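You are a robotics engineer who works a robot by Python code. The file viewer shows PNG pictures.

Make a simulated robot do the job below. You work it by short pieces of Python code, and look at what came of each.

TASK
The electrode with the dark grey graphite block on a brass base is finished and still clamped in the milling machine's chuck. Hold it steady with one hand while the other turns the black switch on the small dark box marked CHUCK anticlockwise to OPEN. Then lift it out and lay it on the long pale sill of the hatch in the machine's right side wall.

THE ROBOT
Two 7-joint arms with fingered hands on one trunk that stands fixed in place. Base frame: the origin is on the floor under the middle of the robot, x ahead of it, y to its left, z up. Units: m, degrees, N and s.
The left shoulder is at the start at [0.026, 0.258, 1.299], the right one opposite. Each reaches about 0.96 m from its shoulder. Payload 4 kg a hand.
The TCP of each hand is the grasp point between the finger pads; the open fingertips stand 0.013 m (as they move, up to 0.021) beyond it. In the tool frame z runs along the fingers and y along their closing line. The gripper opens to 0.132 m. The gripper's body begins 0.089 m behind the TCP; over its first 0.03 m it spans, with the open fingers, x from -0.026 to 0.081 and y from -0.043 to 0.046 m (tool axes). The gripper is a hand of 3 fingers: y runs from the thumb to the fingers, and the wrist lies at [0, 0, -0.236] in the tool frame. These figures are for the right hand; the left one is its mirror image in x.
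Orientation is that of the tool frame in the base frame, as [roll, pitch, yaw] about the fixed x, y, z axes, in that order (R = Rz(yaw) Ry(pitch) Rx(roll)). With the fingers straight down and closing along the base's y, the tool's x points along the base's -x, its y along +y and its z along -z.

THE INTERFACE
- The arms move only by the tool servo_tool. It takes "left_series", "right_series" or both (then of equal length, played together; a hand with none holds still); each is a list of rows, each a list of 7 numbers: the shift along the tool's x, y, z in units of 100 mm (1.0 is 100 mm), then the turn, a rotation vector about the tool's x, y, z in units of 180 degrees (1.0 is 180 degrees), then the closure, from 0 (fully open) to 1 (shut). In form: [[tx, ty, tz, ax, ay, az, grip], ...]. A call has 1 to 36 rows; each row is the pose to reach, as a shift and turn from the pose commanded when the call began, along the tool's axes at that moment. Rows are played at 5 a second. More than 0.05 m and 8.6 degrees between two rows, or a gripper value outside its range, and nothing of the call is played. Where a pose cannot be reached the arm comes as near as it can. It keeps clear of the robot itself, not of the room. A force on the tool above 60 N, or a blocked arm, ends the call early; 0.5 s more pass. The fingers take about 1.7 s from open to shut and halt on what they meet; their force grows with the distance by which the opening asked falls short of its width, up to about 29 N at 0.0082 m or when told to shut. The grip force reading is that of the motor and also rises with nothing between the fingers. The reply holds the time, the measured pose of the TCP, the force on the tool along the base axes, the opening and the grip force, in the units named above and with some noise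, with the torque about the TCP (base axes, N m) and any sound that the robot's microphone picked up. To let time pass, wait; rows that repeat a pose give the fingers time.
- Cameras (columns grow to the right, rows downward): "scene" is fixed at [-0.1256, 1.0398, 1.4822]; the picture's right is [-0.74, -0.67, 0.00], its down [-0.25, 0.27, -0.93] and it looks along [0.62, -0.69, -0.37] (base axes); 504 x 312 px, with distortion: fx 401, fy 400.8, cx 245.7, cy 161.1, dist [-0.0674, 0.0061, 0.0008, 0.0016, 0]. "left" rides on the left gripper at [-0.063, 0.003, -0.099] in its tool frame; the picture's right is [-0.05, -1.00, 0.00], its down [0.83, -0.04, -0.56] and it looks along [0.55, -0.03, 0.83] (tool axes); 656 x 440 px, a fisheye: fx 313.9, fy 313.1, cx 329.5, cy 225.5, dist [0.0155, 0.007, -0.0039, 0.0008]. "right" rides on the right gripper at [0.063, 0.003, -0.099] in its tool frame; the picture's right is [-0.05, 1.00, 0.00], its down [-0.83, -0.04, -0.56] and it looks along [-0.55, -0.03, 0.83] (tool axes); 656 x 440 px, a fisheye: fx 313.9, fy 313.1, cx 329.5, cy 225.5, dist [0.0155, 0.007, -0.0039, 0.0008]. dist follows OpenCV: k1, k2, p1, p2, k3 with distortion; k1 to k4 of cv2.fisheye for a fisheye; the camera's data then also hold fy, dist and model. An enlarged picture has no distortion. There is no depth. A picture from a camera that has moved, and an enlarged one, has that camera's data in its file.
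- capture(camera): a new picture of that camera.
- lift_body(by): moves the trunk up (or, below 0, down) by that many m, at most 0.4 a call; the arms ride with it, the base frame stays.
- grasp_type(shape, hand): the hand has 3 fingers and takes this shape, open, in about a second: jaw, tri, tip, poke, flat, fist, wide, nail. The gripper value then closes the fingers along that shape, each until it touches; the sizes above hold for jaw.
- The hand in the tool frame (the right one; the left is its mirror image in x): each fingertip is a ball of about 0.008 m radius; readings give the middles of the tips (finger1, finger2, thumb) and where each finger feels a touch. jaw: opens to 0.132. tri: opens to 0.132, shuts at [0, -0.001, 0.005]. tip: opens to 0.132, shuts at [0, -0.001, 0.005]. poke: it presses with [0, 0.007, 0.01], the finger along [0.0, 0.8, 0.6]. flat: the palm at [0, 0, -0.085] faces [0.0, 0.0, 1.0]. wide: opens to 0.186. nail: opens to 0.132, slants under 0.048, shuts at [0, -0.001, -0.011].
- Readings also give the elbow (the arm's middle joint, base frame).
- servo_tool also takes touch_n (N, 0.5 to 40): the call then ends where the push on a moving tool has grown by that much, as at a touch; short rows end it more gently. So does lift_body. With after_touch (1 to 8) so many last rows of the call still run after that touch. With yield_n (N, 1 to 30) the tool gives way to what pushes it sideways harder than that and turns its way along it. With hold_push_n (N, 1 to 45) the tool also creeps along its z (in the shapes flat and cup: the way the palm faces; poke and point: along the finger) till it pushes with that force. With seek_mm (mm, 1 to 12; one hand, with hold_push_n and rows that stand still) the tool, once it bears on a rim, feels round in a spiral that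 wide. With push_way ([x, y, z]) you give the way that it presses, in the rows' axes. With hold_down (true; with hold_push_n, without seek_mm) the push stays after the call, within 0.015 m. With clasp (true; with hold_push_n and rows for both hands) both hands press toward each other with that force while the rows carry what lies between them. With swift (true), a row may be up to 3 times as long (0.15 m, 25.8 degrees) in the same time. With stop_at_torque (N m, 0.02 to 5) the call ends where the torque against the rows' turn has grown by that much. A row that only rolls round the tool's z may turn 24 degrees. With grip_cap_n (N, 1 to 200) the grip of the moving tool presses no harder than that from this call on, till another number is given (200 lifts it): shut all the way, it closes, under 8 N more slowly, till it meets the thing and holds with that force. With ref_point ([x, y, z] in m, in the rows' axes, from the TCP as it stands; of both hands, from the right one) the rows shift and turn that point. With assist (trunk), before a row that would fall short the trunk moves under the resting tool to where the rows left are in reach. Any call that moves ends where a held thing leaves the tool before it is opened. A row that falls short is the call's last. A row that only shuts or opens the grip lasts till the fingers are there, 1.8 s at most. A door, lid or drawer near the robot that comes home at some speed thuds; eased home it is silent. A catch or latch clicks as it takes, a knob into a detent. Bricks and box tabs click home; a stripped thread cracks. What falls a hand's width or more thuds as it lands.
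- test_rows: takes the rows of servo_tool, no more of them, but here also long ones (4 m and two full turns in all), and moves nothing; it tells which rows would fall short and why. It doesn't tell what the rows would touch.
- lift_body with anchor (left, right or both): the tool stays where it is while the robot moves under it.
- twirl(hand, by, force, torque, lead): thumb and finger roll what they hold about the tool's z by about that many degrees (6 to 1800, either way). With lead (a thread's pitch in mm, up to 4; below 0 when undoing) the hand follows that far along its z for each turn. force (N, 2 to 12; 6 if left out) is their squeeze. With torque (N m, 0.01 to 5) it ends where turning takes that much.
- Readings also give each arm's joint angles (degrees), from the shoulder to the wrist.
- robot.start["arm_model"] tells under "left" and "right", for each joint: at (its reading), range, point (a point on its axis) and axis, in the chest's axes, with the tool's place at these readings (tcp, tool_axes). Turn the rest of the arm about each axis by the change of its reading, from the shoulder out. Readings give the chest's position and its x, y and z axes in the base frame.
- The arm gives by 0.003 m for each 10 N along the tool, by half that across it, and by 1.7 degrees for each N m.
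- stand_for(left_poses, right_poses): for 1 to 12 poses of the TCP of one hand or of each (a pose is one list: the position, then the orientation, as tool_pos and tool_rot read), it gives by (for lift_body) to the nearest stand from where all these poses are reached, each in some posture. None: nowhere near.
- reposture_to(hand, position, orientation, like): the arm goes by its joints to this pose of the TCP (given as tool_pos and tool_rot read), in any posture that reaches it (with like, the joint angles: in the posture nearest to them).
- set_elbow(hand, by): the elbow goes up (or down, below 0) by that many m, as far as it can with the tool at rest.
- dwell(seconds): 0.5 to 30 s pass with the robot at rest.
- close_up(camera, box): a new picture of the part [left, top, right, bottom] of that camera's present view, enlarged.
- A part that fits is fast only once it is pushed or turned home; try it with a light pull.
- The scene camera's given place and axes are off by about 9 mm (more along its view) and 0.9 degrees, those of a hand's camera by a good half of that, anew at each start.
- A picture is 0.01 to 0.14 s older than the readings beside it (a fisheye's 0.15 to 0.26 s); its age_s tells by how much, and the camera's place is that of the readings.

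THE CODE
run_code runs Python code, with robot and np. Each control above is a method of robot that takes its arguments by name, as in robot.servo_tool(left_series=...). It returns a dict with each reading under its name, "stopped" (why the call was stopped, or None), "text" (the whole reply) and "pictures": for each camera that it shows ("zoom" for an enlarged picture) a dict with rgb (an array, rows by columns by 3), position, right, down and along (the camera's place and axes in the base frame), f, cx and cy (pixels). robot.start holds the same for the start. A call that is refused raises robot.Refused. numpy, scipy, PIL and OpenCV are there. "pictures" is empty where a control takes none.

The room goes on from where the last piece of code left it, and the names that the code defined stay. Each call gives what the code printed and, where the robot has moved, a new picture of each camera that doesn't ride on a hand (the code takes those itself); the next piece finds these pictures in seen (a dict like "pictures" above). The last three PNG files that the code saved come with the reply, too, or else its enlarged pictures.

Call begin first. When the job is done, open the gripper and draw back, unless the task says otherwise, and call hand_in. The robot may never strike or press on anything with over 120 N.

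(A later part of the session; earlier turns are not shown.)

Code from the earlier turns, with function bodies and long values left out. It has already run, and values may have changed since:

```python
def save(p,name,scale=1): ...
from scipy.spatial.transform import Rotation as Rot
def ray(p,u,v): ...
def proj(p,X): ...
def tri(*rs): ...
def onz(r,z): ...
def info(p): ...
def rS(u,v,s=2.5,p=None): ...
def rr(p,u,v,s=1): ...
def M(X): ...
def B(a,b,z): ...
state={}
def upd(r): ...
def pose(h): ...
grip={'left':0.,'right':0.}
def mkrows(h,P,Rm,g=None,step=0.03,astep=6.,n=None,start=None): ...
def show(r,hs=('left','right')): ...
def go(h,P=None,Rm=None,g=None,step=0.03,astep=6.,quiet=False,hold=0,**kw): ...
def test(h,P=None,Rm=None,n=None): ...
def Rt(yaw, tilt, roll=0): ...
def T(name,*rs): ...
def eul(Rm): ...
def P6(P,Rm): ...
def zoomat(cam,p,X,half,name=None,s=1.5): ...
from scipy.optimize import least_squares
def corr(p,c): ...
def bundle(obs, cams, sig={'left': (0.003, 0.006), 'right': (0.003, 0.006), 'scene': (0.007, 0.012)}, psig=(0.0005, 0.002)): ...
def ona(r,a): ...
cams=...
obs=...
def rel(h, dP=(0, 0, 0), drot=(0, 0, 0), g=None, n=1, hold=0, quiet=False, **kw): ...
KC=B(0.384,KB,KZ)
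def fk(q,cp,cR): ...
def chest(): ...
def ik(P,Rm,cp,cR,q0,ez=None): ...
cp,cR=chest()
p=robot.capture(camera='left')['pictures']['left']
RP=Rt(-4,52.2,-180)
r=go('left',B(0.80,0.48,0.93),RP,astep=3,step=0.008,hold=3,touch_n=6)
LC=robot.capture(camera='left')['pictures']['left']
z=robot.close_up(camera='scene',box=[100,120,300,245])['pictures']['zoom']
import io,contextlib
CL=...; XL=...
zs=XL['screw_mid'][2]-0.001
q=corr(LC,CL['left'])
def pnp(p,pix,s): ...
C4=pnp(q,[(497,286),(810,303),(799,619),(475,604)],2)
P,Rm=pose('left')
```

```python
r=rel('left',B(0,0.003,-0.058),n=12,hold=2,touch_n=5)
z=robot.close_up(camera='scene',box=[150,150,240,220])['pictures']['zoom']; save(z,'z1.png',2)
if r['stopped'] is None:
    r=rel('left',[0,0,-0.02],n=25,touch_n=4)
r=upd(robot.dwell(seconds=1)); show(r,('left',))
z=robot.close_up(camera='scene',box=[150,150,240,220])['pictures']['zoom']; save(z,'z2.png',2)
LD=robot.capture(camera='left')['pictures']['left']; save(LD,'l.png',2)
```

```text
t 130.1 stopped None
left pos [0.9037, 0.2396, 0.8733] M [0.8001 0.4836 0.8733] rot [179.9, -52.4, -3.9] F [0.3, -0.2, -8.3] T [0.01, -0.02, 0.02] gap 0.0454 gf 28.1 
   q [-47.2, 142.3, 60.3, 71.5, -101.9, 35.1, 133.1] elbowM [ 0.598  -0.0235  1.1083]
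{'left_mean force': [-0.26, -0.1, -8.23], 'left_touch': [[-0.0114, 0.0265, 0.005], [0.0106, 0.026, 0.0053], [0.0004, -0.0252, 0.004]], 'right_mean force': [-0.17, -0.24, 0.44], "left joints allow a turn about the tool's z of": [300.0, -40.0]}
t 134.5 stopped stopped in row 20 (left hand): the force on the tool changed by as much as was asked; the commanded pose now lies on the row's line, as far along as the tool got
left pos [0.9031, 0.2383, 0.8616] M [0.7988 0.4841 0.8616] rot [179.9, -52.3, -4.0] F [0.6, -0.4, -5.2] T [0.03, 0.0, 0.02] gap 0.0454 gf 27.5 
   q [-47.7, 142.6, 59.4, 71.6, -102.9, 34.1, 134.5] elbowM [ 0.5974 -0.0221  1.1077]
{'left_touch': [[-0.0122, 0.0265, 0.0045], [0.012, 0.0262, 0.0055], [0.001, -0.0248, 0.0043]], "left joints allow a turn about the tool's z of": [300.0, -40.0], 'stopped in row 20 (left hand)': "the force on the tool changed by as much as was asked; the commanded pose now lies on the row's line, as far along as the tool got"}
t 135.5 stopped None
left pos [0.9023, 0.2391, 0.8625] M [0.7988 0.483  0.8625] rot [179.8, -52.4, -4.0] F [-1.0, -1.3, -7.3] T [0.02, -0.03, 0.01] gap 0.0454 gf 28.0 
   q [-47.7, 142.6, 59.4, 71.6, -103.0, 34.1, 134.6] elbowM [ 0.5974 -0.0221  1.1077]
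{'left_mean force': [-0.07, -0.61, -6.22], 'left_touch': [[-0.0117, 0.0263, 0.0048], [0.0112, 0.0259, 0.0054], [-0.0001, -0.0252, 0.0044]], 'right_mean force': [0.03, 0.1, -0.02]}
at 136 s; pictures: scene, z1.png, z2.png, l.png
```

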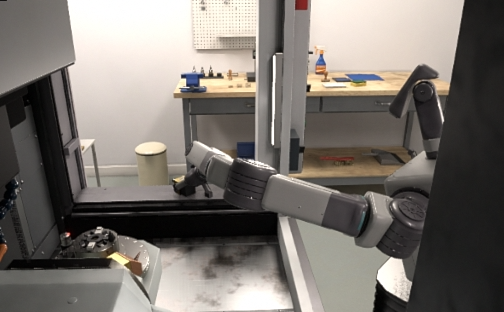

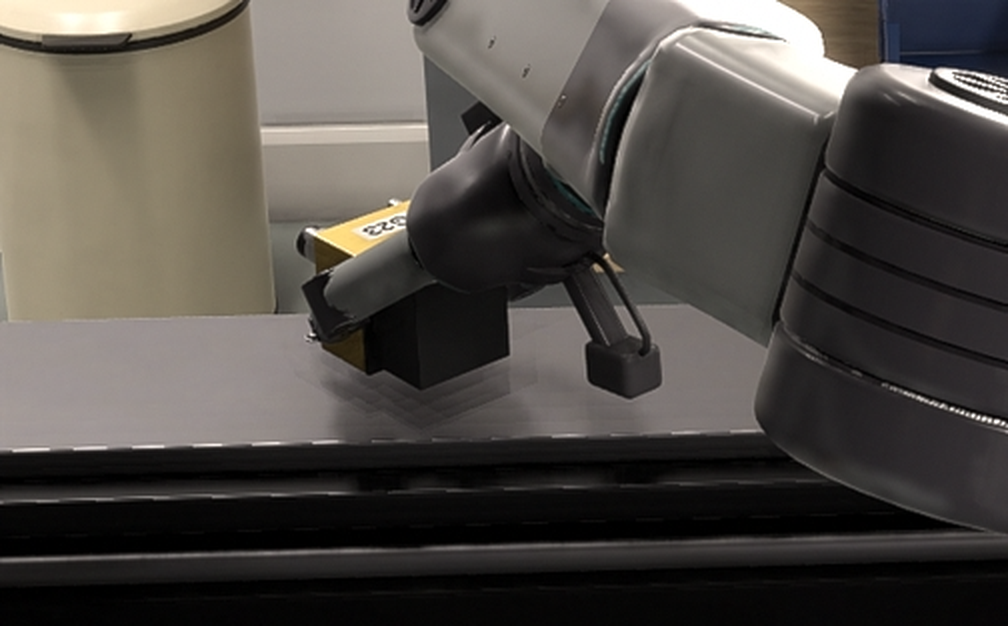

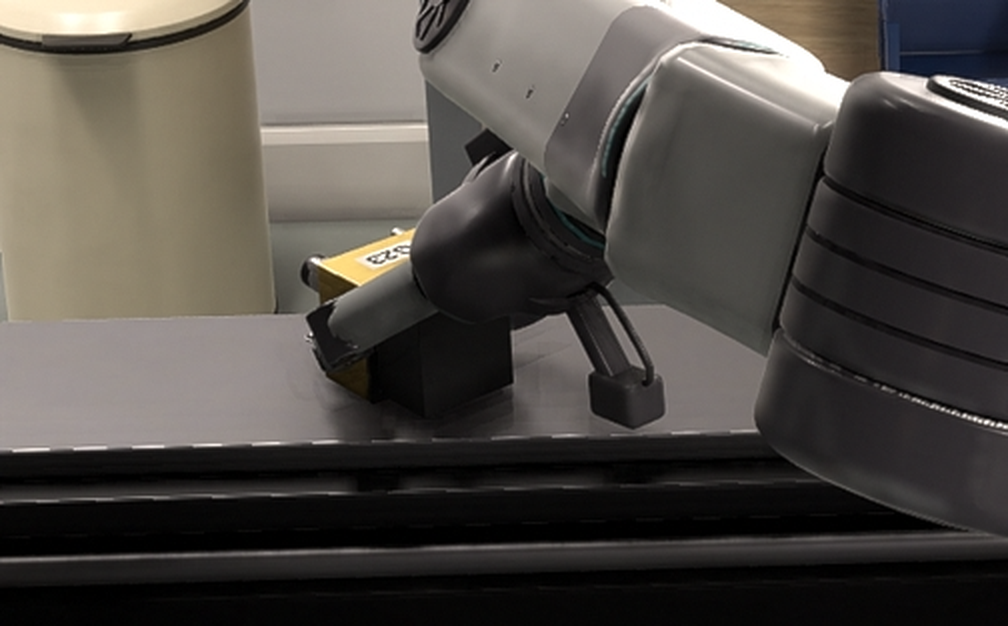

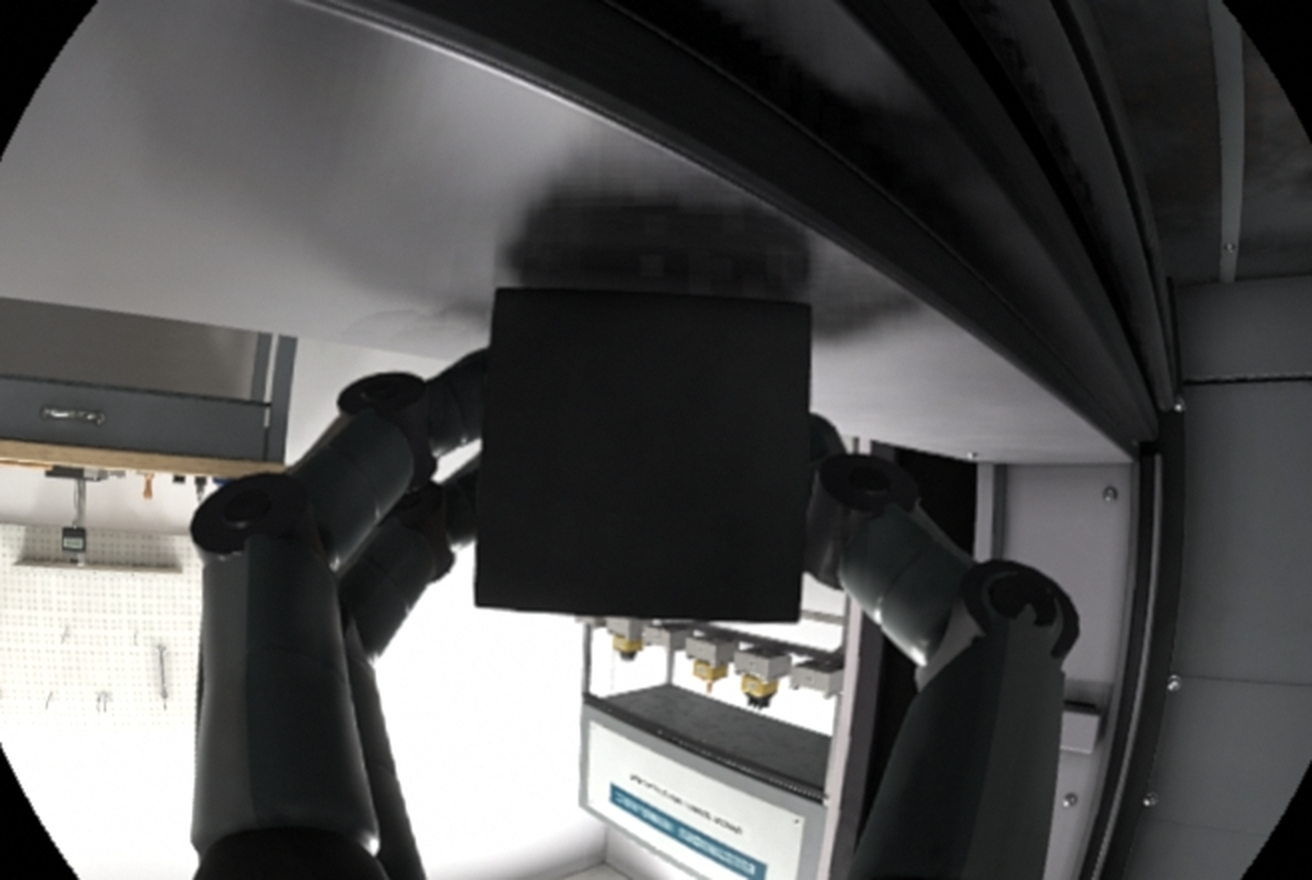

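```python
for i in range(6):
    r=rel('left',[0,0,-0.0007],n=1,hold=4,quiet=True)
    F=r['left_mean force']; print(r['left_tool_pos'],F,r['left_torque'])
    if F[2]>-1.0: break
```

```text
[0.9025, 0.2384, 0.8631] [0.59, 0.86, -5.75] [0.02, -0.01, -0.01]
[0.9024, 0.2384, 0.8629] [1.17, 0.0, -2.67] [0.04, -0.05, -0.01]
[0.9024, 0.2385, 0.8628] [2.45, -0.99, 0.75] [0.03, 0.0, -0.05]
at 139 s; pictures: scene
```

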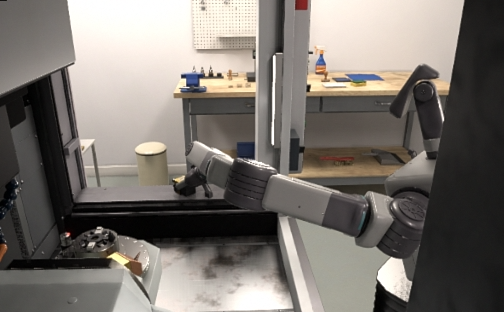

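```python
rel('left',g=1.0,hold=3,grip_cap_n=8)
rows=[[0,0,0,0,0,0,g] for g in (0.66,0.63,0.60,0.56,0.50,0.44,0.38,0.38,0.38)]
r=upd(robot.servo_tool(left_series=rows)); grip['left']=0.38; show(r,('left',))
LE=robot.capture(camera='left')['pictures']['left']; save(LE,'l.png',2)
z=robot.close_up(camera='scene',box=[150,150,240,220])['pictures']['zoom']; save(z,'z2.png',2)
```

```text
t 139.8 stopped None
left pos [0.903, 0.2382, 0.8617] M [0.7986 0.4841 0.8617] rot [179.9, -52.5, -4.1] F [1.6, -1.9, 2.2] T [0.05, 0.0, 0.08] gap 0.0458 gf 8.5 
   q [-47.8, 142.7, 59.2, 71.6, -103.2, 34.0, 135.0] elbowM [ 0.5993 -0.0182  1.1012]
{'left_mean force': [1.73, -1.39, 1.96], 'left_touch': [[-0.0119, 0.0258, 0.0046], [0.012, 0.0243, 0.0044], [0.0005, -0.0259, 0.0036]], 'right_mean force': [-0.15, -0.27, 0.04], "left joints allow a turn about the tool's z of": [300.0, -40.0]}
t 143.4 stopped None
left pos [0.9032, 0.2386, 0.8615] M [0.799  0.484  0.8615] rot [179.8, -52.4, -4.0] F [-0.4, 0.4, 0.2] T [-0.03, 0.02, 0.01] gap 0.0787 gf 0.0 
   q [-47.8, 142.7, 59.2, 71.6, -103.0, 33.9, 134.7] elbowM [ 0.5993 -0.0182  1.1012]
{'left_mean force': [0.21, -0.38, -0.14], 'right_mean force': [0.1, -0.19, -0.04], "left joints allow a turn about the tool's z of": [300.0, -40.0]}
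at 143 s; pictures: scene, l.png, z2.png
```

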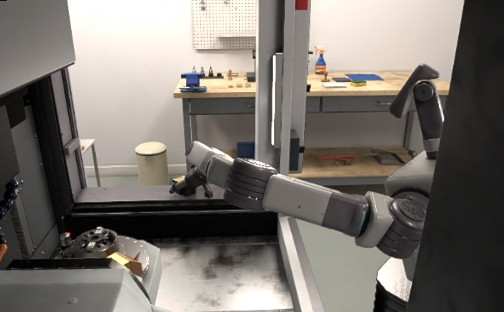

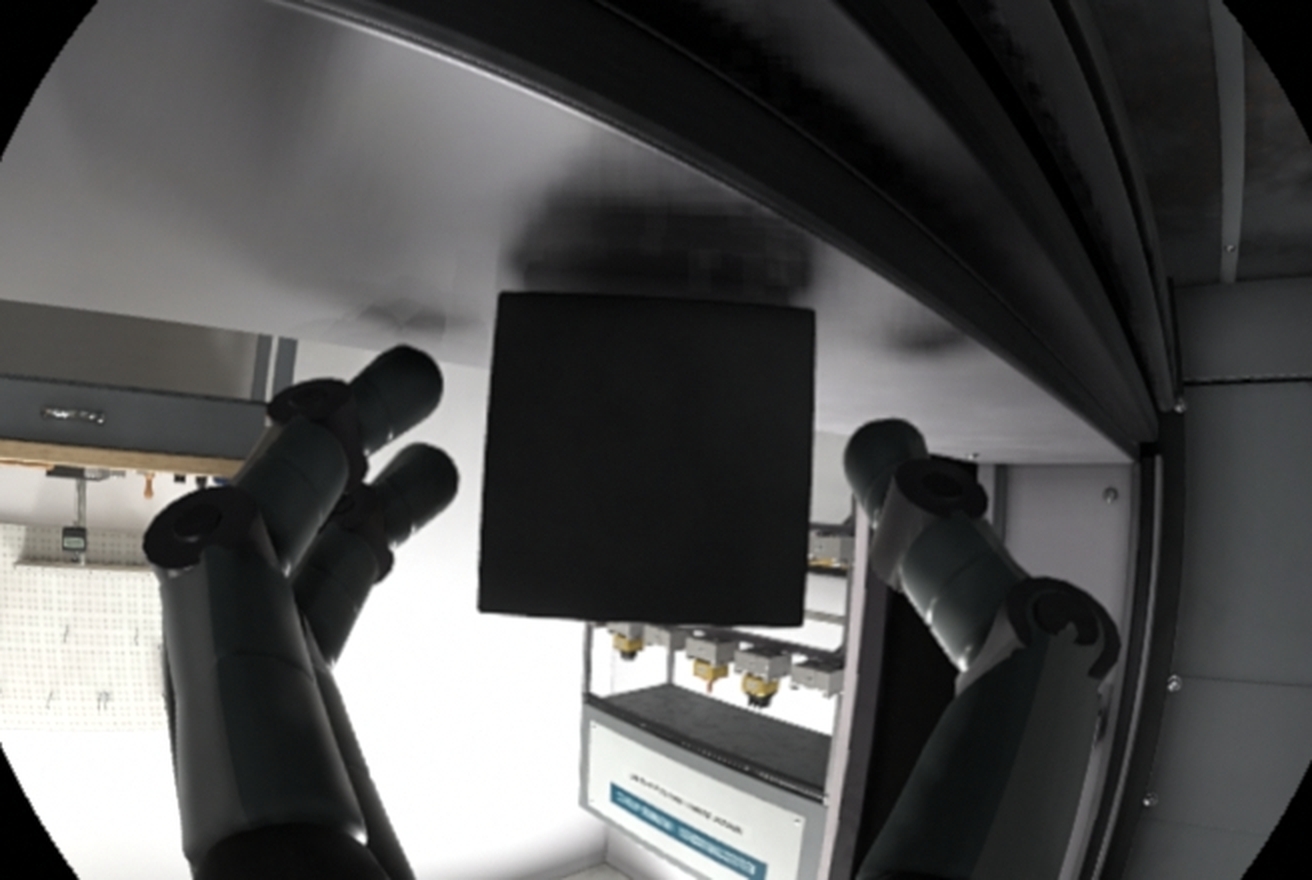

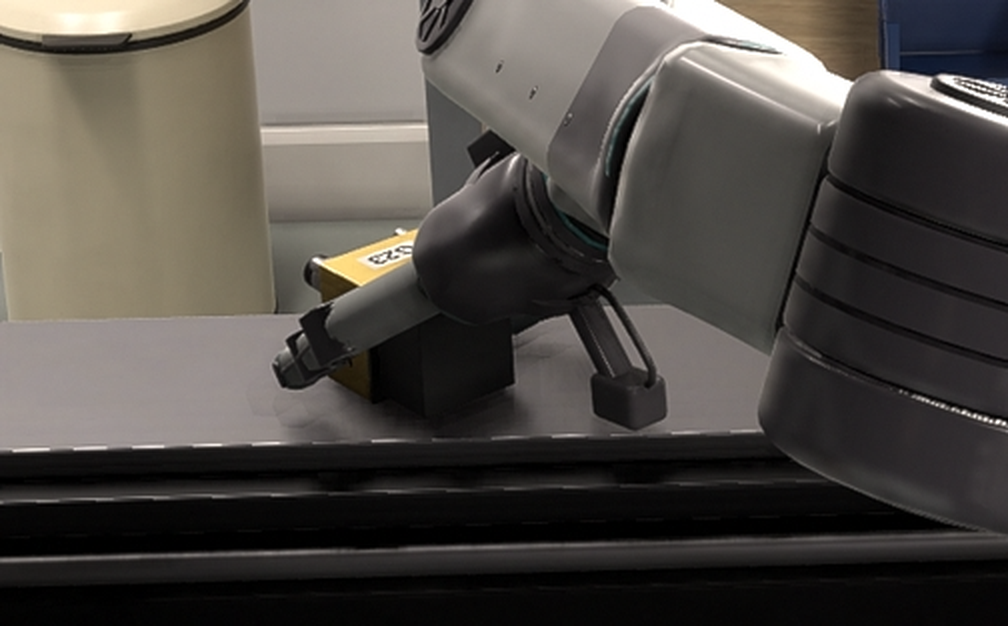

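```python
r=rel('left',[0,0,0.085],n=12,hold=1,touch_n=4)
assert r['stopped'] is None
r=go('left',B(0.79,0.40,0.97),RP,step=0.012,hold=2,touch_n=6)
LF=robot.capture(camera='left')['pictures']['left']; save(LF,'l.png',2)
assert r['stopped'] is None
r=go('left',B(0.77,0.24,1.02),Rt(5,48,-100),step=0.015,astep=5,hold=2)
LG=robot.capture(camera='left')['pictures']['left']; save(LG,'l2.png',2)
```

```text
t 147.4 stopped None
left pos [0.9029, 0.239, 0.9437] M [0.7991 0.4835 0.9437] rot [179.8, -52.4, -4.0] F [-0.8, -0.1, 0.7] T [0.01, -0.03, -0.02] gap 0.0787 gf 0.0 
   q [-42.6, 142.1, 62.4, 70.0, -95.2, 40.3, 126.1] elbowM [ 0.5923 -0.0283  1.1272]
{"left joints allow a turn about the tool's z of": [290.0, -40.0]}
t 151.5 stopped None
left pos [0.8369, 0.2907, 0.9703] M [0.7905 0.4001 0.9703] rot [-179.5, -52.1, -4.3] F [0.0, -1.1, -0.2] T [-0.01, 0.01, 0.03] gap 0.0787 gf 0.1 
   q [-34.1, 128.9, 60.4, 85.0, -97.1, 44.4, 126.1] elbowM [ 0.5942 -0.1111  1.1355]
{'left_mean force': [-0.09, -0.05, 0.08], 'right_mean force': [-0.32, -0.09, -0.04], "left joints allow a turn about the tool's z of": [290.0, -40.0]}
t 155.1 stopped None
left pos [0.707, 0.3869, 1.0202] M [0.7694 0.2398 1.0202] rot [-132.5, -7.7, -78.1] F [-0.5, -0.1, 0.0] T [-0.04, 0.0, 0.02] gap 0.0787 gf 0.0 
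   q [-13.6, 108.1, 55.1, 103.2, -98.2, 63.7, 47.1] elbowM [ 0.5665 -0.2386  1.1109]
{'left_mean force': [-0.17, 0.16, -0.18], 'right_mean force': [-0.01, -0.1, 0.19], "left joints allow a turn about the tool's z of": [220.0, -120.0]}
at 155 s; pictures: scene, l.png, l2.png
```

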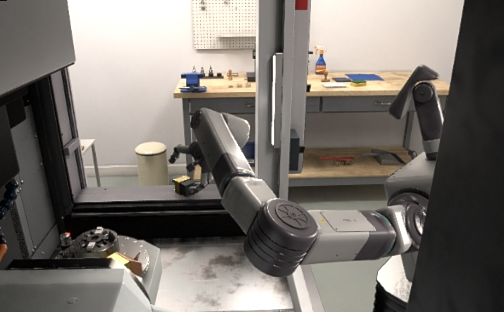

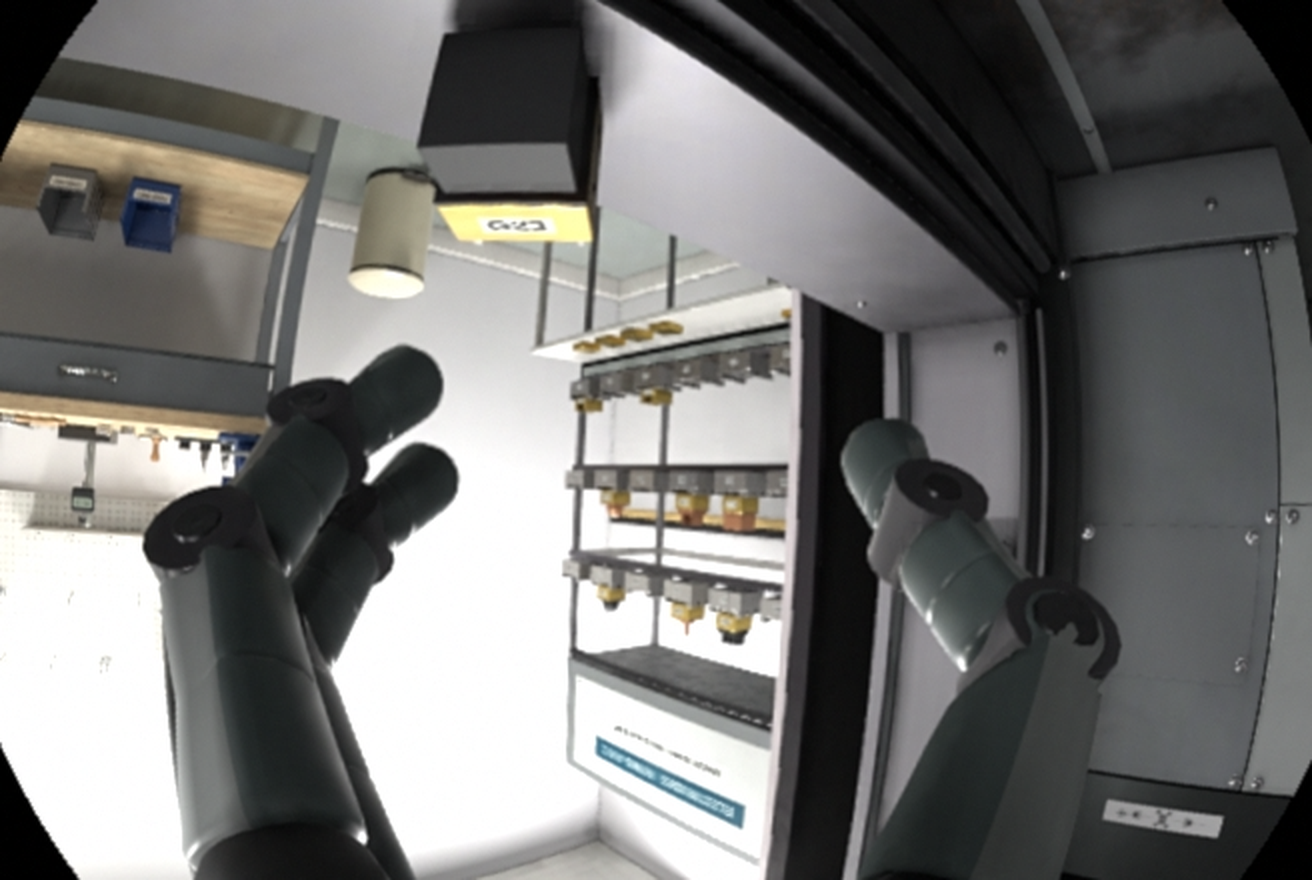

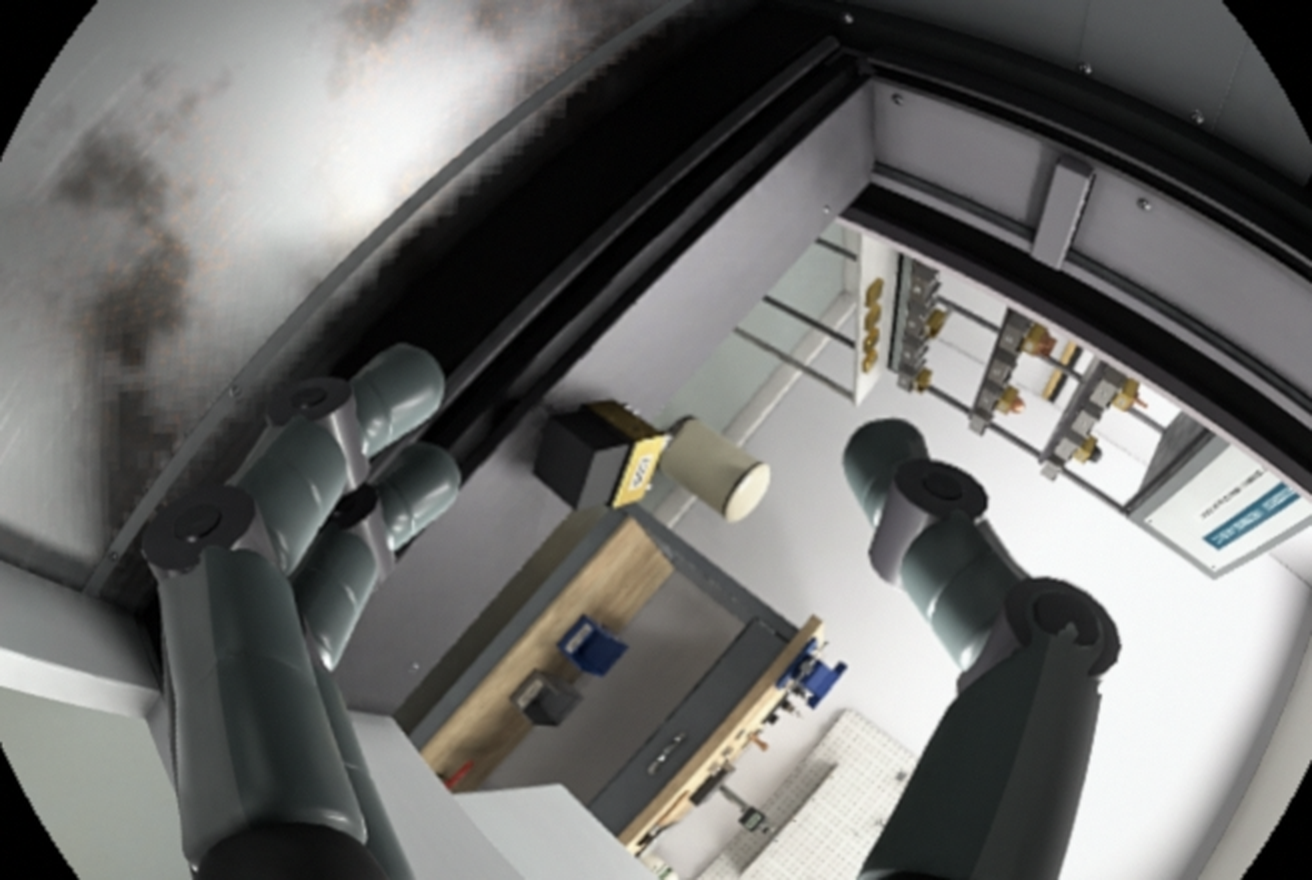

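```python
r=go('left',B(0.77,0.20,1.02),Rt(12,45,-10),step=0.015,astep=6,hold=1,g=0.0)
r=upd(robot.lift_body(by=0.24)); show(r)
assert r['stopped'] is None
r=go('left',B(0.68,0.05,1.26),Rt(25,42,0),step=0.02,astep=5,hold=2)
LH=robot.capture(camera='left')['pictures']['left']; save(LH,'l.png',2)
z=robot.close_up(camera='scene',box=[50,160,230,290])['pictures']['zoom']; save(z,'z2.png',2)
```

```text
t 158.5 stopped None
left pos [0.679, 0.415, 1.0204] M [0.7702 0.2001 1.0204] rot [-170.2, 44.4, -154.0] F [-0.4, 0.4, 0.1] T [-0.02, 0.02, -0.03] gap 0.132 gf 0.1 
   q [-9.4, 105.6, 53.0, 105.3, -100.1, 71.3, -38.6] elbowM [ 0.5593 -0.2547  1.1049]
{"left joints allow a turn about the tool's z of": [130.0, -210.0]}
t 162.1 stopped None
left pos [0.6799, 0.4156, 1.2586] M [0.7713 0.2004 1.2586] rot [-170.5, 44.3, -154.5] F [-0.3, -0.9, -0.4] T [-0.01, -0.01, 0.01] gap 0.132 gf 0.0 
   q [-24.6, 132.4, 23.6, 87.5, -79.4, 43.1, -41.1] elbowM [ 0.4756 -0.2295  1.4909]
right pos [0.4596, -0.5594, 1.0059] M [-0.0831  0.7192  1.0059] rot [-179.8, -54.5, -15.5] F [0.2, -0.1, 0.6] T [-0.01, -0.01, -0.02] gap 0.0325 gf 0.0 
   q [-32.7, 39.8, 43.6, 119.6, -133.6, 50.2, -81.3] elbowM [-0.423   0.2689  1.0786]
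t 164.5 stopped None
left pos [0.508, 0.4533, 1.2605] M [0.679  0.0505 1.2605] rot [-179.9, 42.0, -154.7] F [-0.2, -0.1, -0.7] T [0.0, 0.03, 0.0] gap 0.132 gf 0.0 
   q [13.7, 121.6, 0.6, 115.0, -90.6, 60.3, -33.5] elbowM [ 0.4103 -0.3617  1.4734]
{'left_mean force': [-0.5, 0.19, 0.3], 'right_mean force': [-0.1, -0.11, 0.0], "left joints allow a turn about the tool's z of": [130.0, -200.0]}
at 164 s; pictures: scene, l.png, z2.png
```

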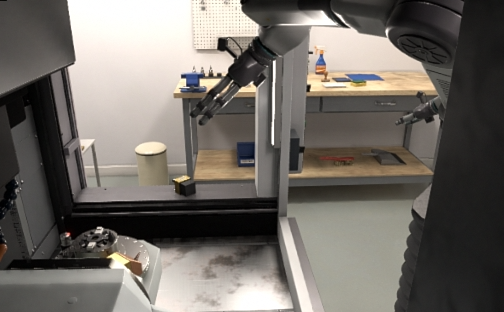

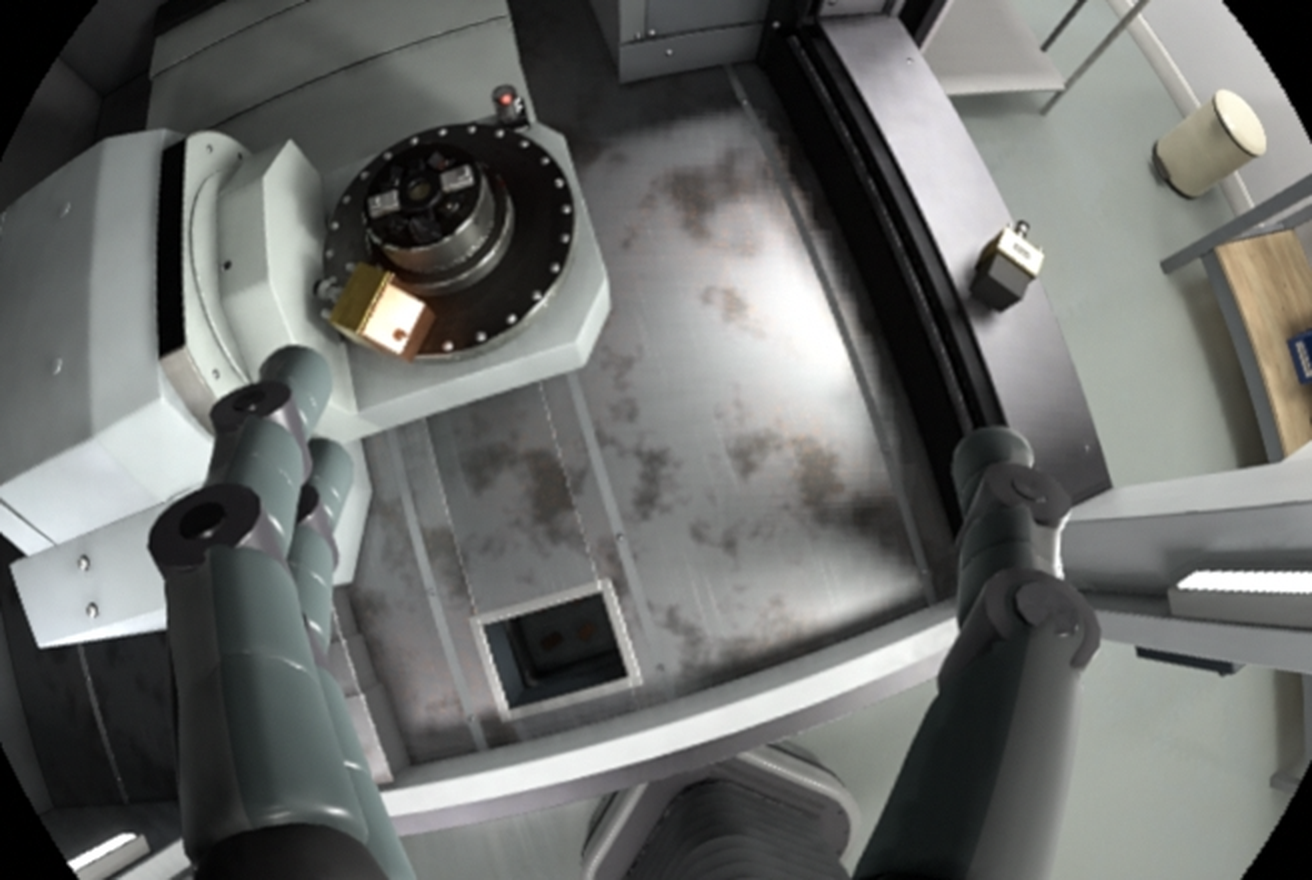

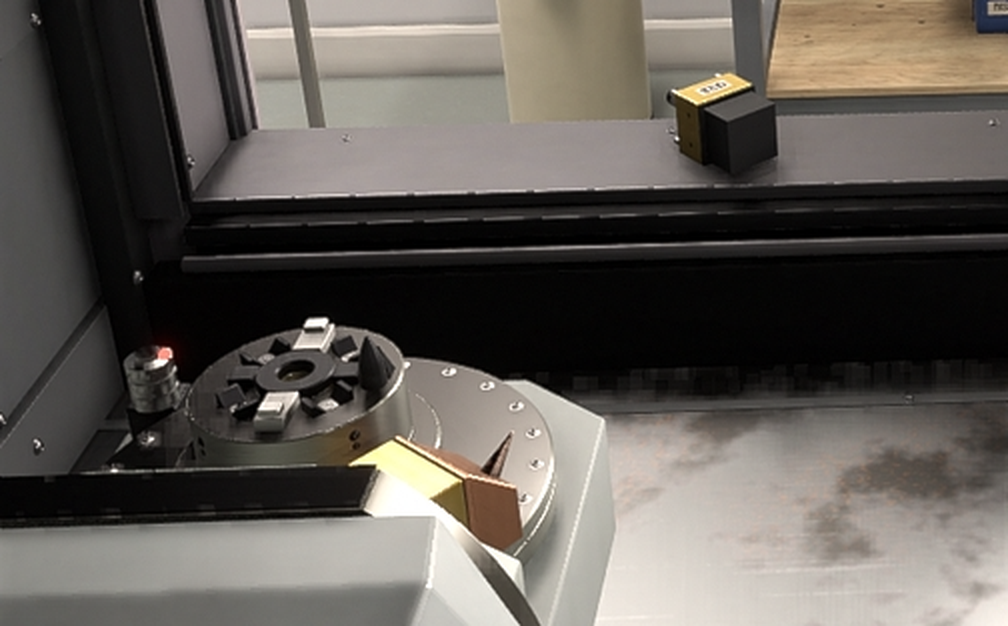

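```python
go('right',B(0.17,0.53,1.06),Rt(40,82,-180),g=0.0,hold=3)
r=upd(robot.dwell(seconds=2)); show(r)
p=robot.capture(camera='right')['pictures']['right']; save(p,'r.png',1.5)
zoomat('right',p,KC,55,'z1.png',1)
z=robot.close_up(camera='scene',box=[150,160,220,210])['pictures']['zoom']; save(z,'z2.png',1.5)
```

```text
t 167.9 stopped None
right pos [0.4973, -0.2464, 1.0595] M [0.1682 0.5289 1.0595] rot [177.8, -81.9, 41.8] F [0.4, 0.4, 0.0] T [0.03, 0.06, 0.01] gap 0.1318 gf 0.1 
   q [-19.7, 37.4, 8.0, 117.2, -74.3, 31.6, -159.6] elbowM [-0.3706  0.2903  1.0331]
{'left_mean force': [-0.46, -0.09, 0.14], 'right_mean force': [0.18, 0.09, -0.03], "right joints allow a turn about the tool's z of": [360.0, -10.0]}
t 169.9 stopped None
left pos [0.5064, 0.453, 1.261] M [0.6776 0.0496 1.261 ] rot [-179.8, 42.0, -154.7] F [-0.6, -0.5, -0.4] T [0.03, -0.01, 0.01] gap 0.132 gf 0.1 
   q [13.6, 121.6, 0.6, 115.0, -90.7, 60.3, -33.4] elbowM [ 0.4127 -0.3653  1.4732]
right pos [0.4974, -0.2464, 1.0594] M [0.1683 0.529  1.0594] rot [177.8, -81.9, 41.7] F [-0.6, 0.1, 0.3] T [-0.02, -0.02, -0.01] gap 0.1318 gf 0.0 
   q [-19.6, 37.4, 8.0, 117.2, -74.3, 31.6, -159.6] elbowM [-0.3706  0.2903  1.0331]
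{'left_mean force': [-0.12, -0.01, -0.06], 'right_mean force': [-0.13, 0.08, -0.21]}
at 170 s; pictures: scene, r.png, z1.png, z2.png
```

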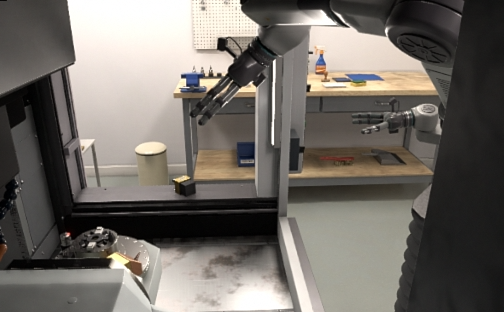

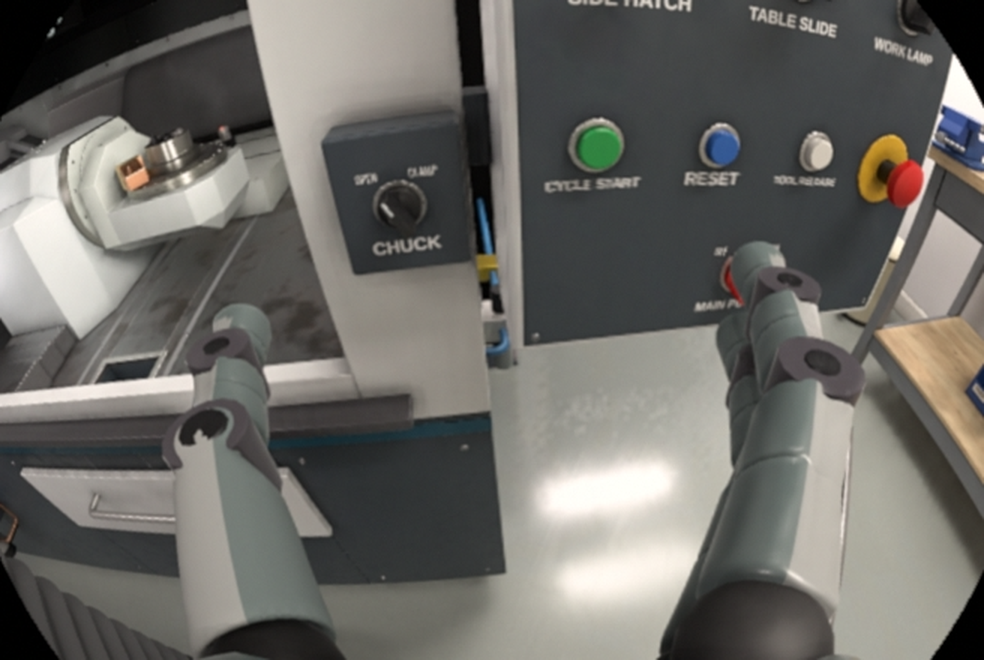

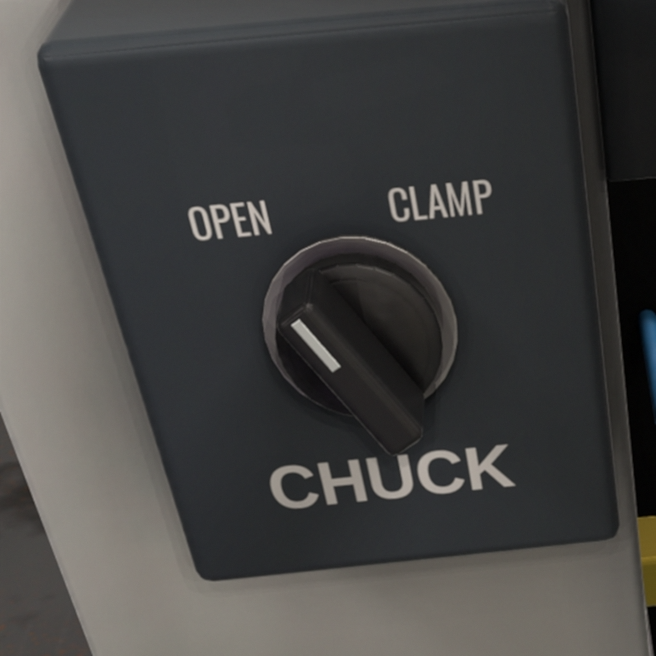

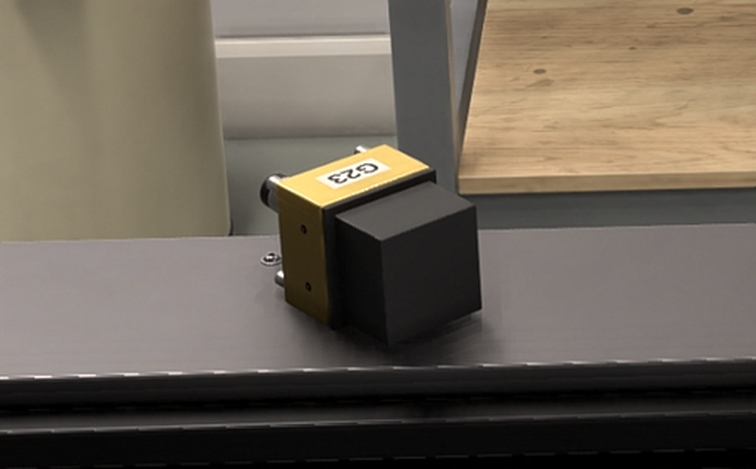

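Request:
hand_in()

```text
Handed in.
```

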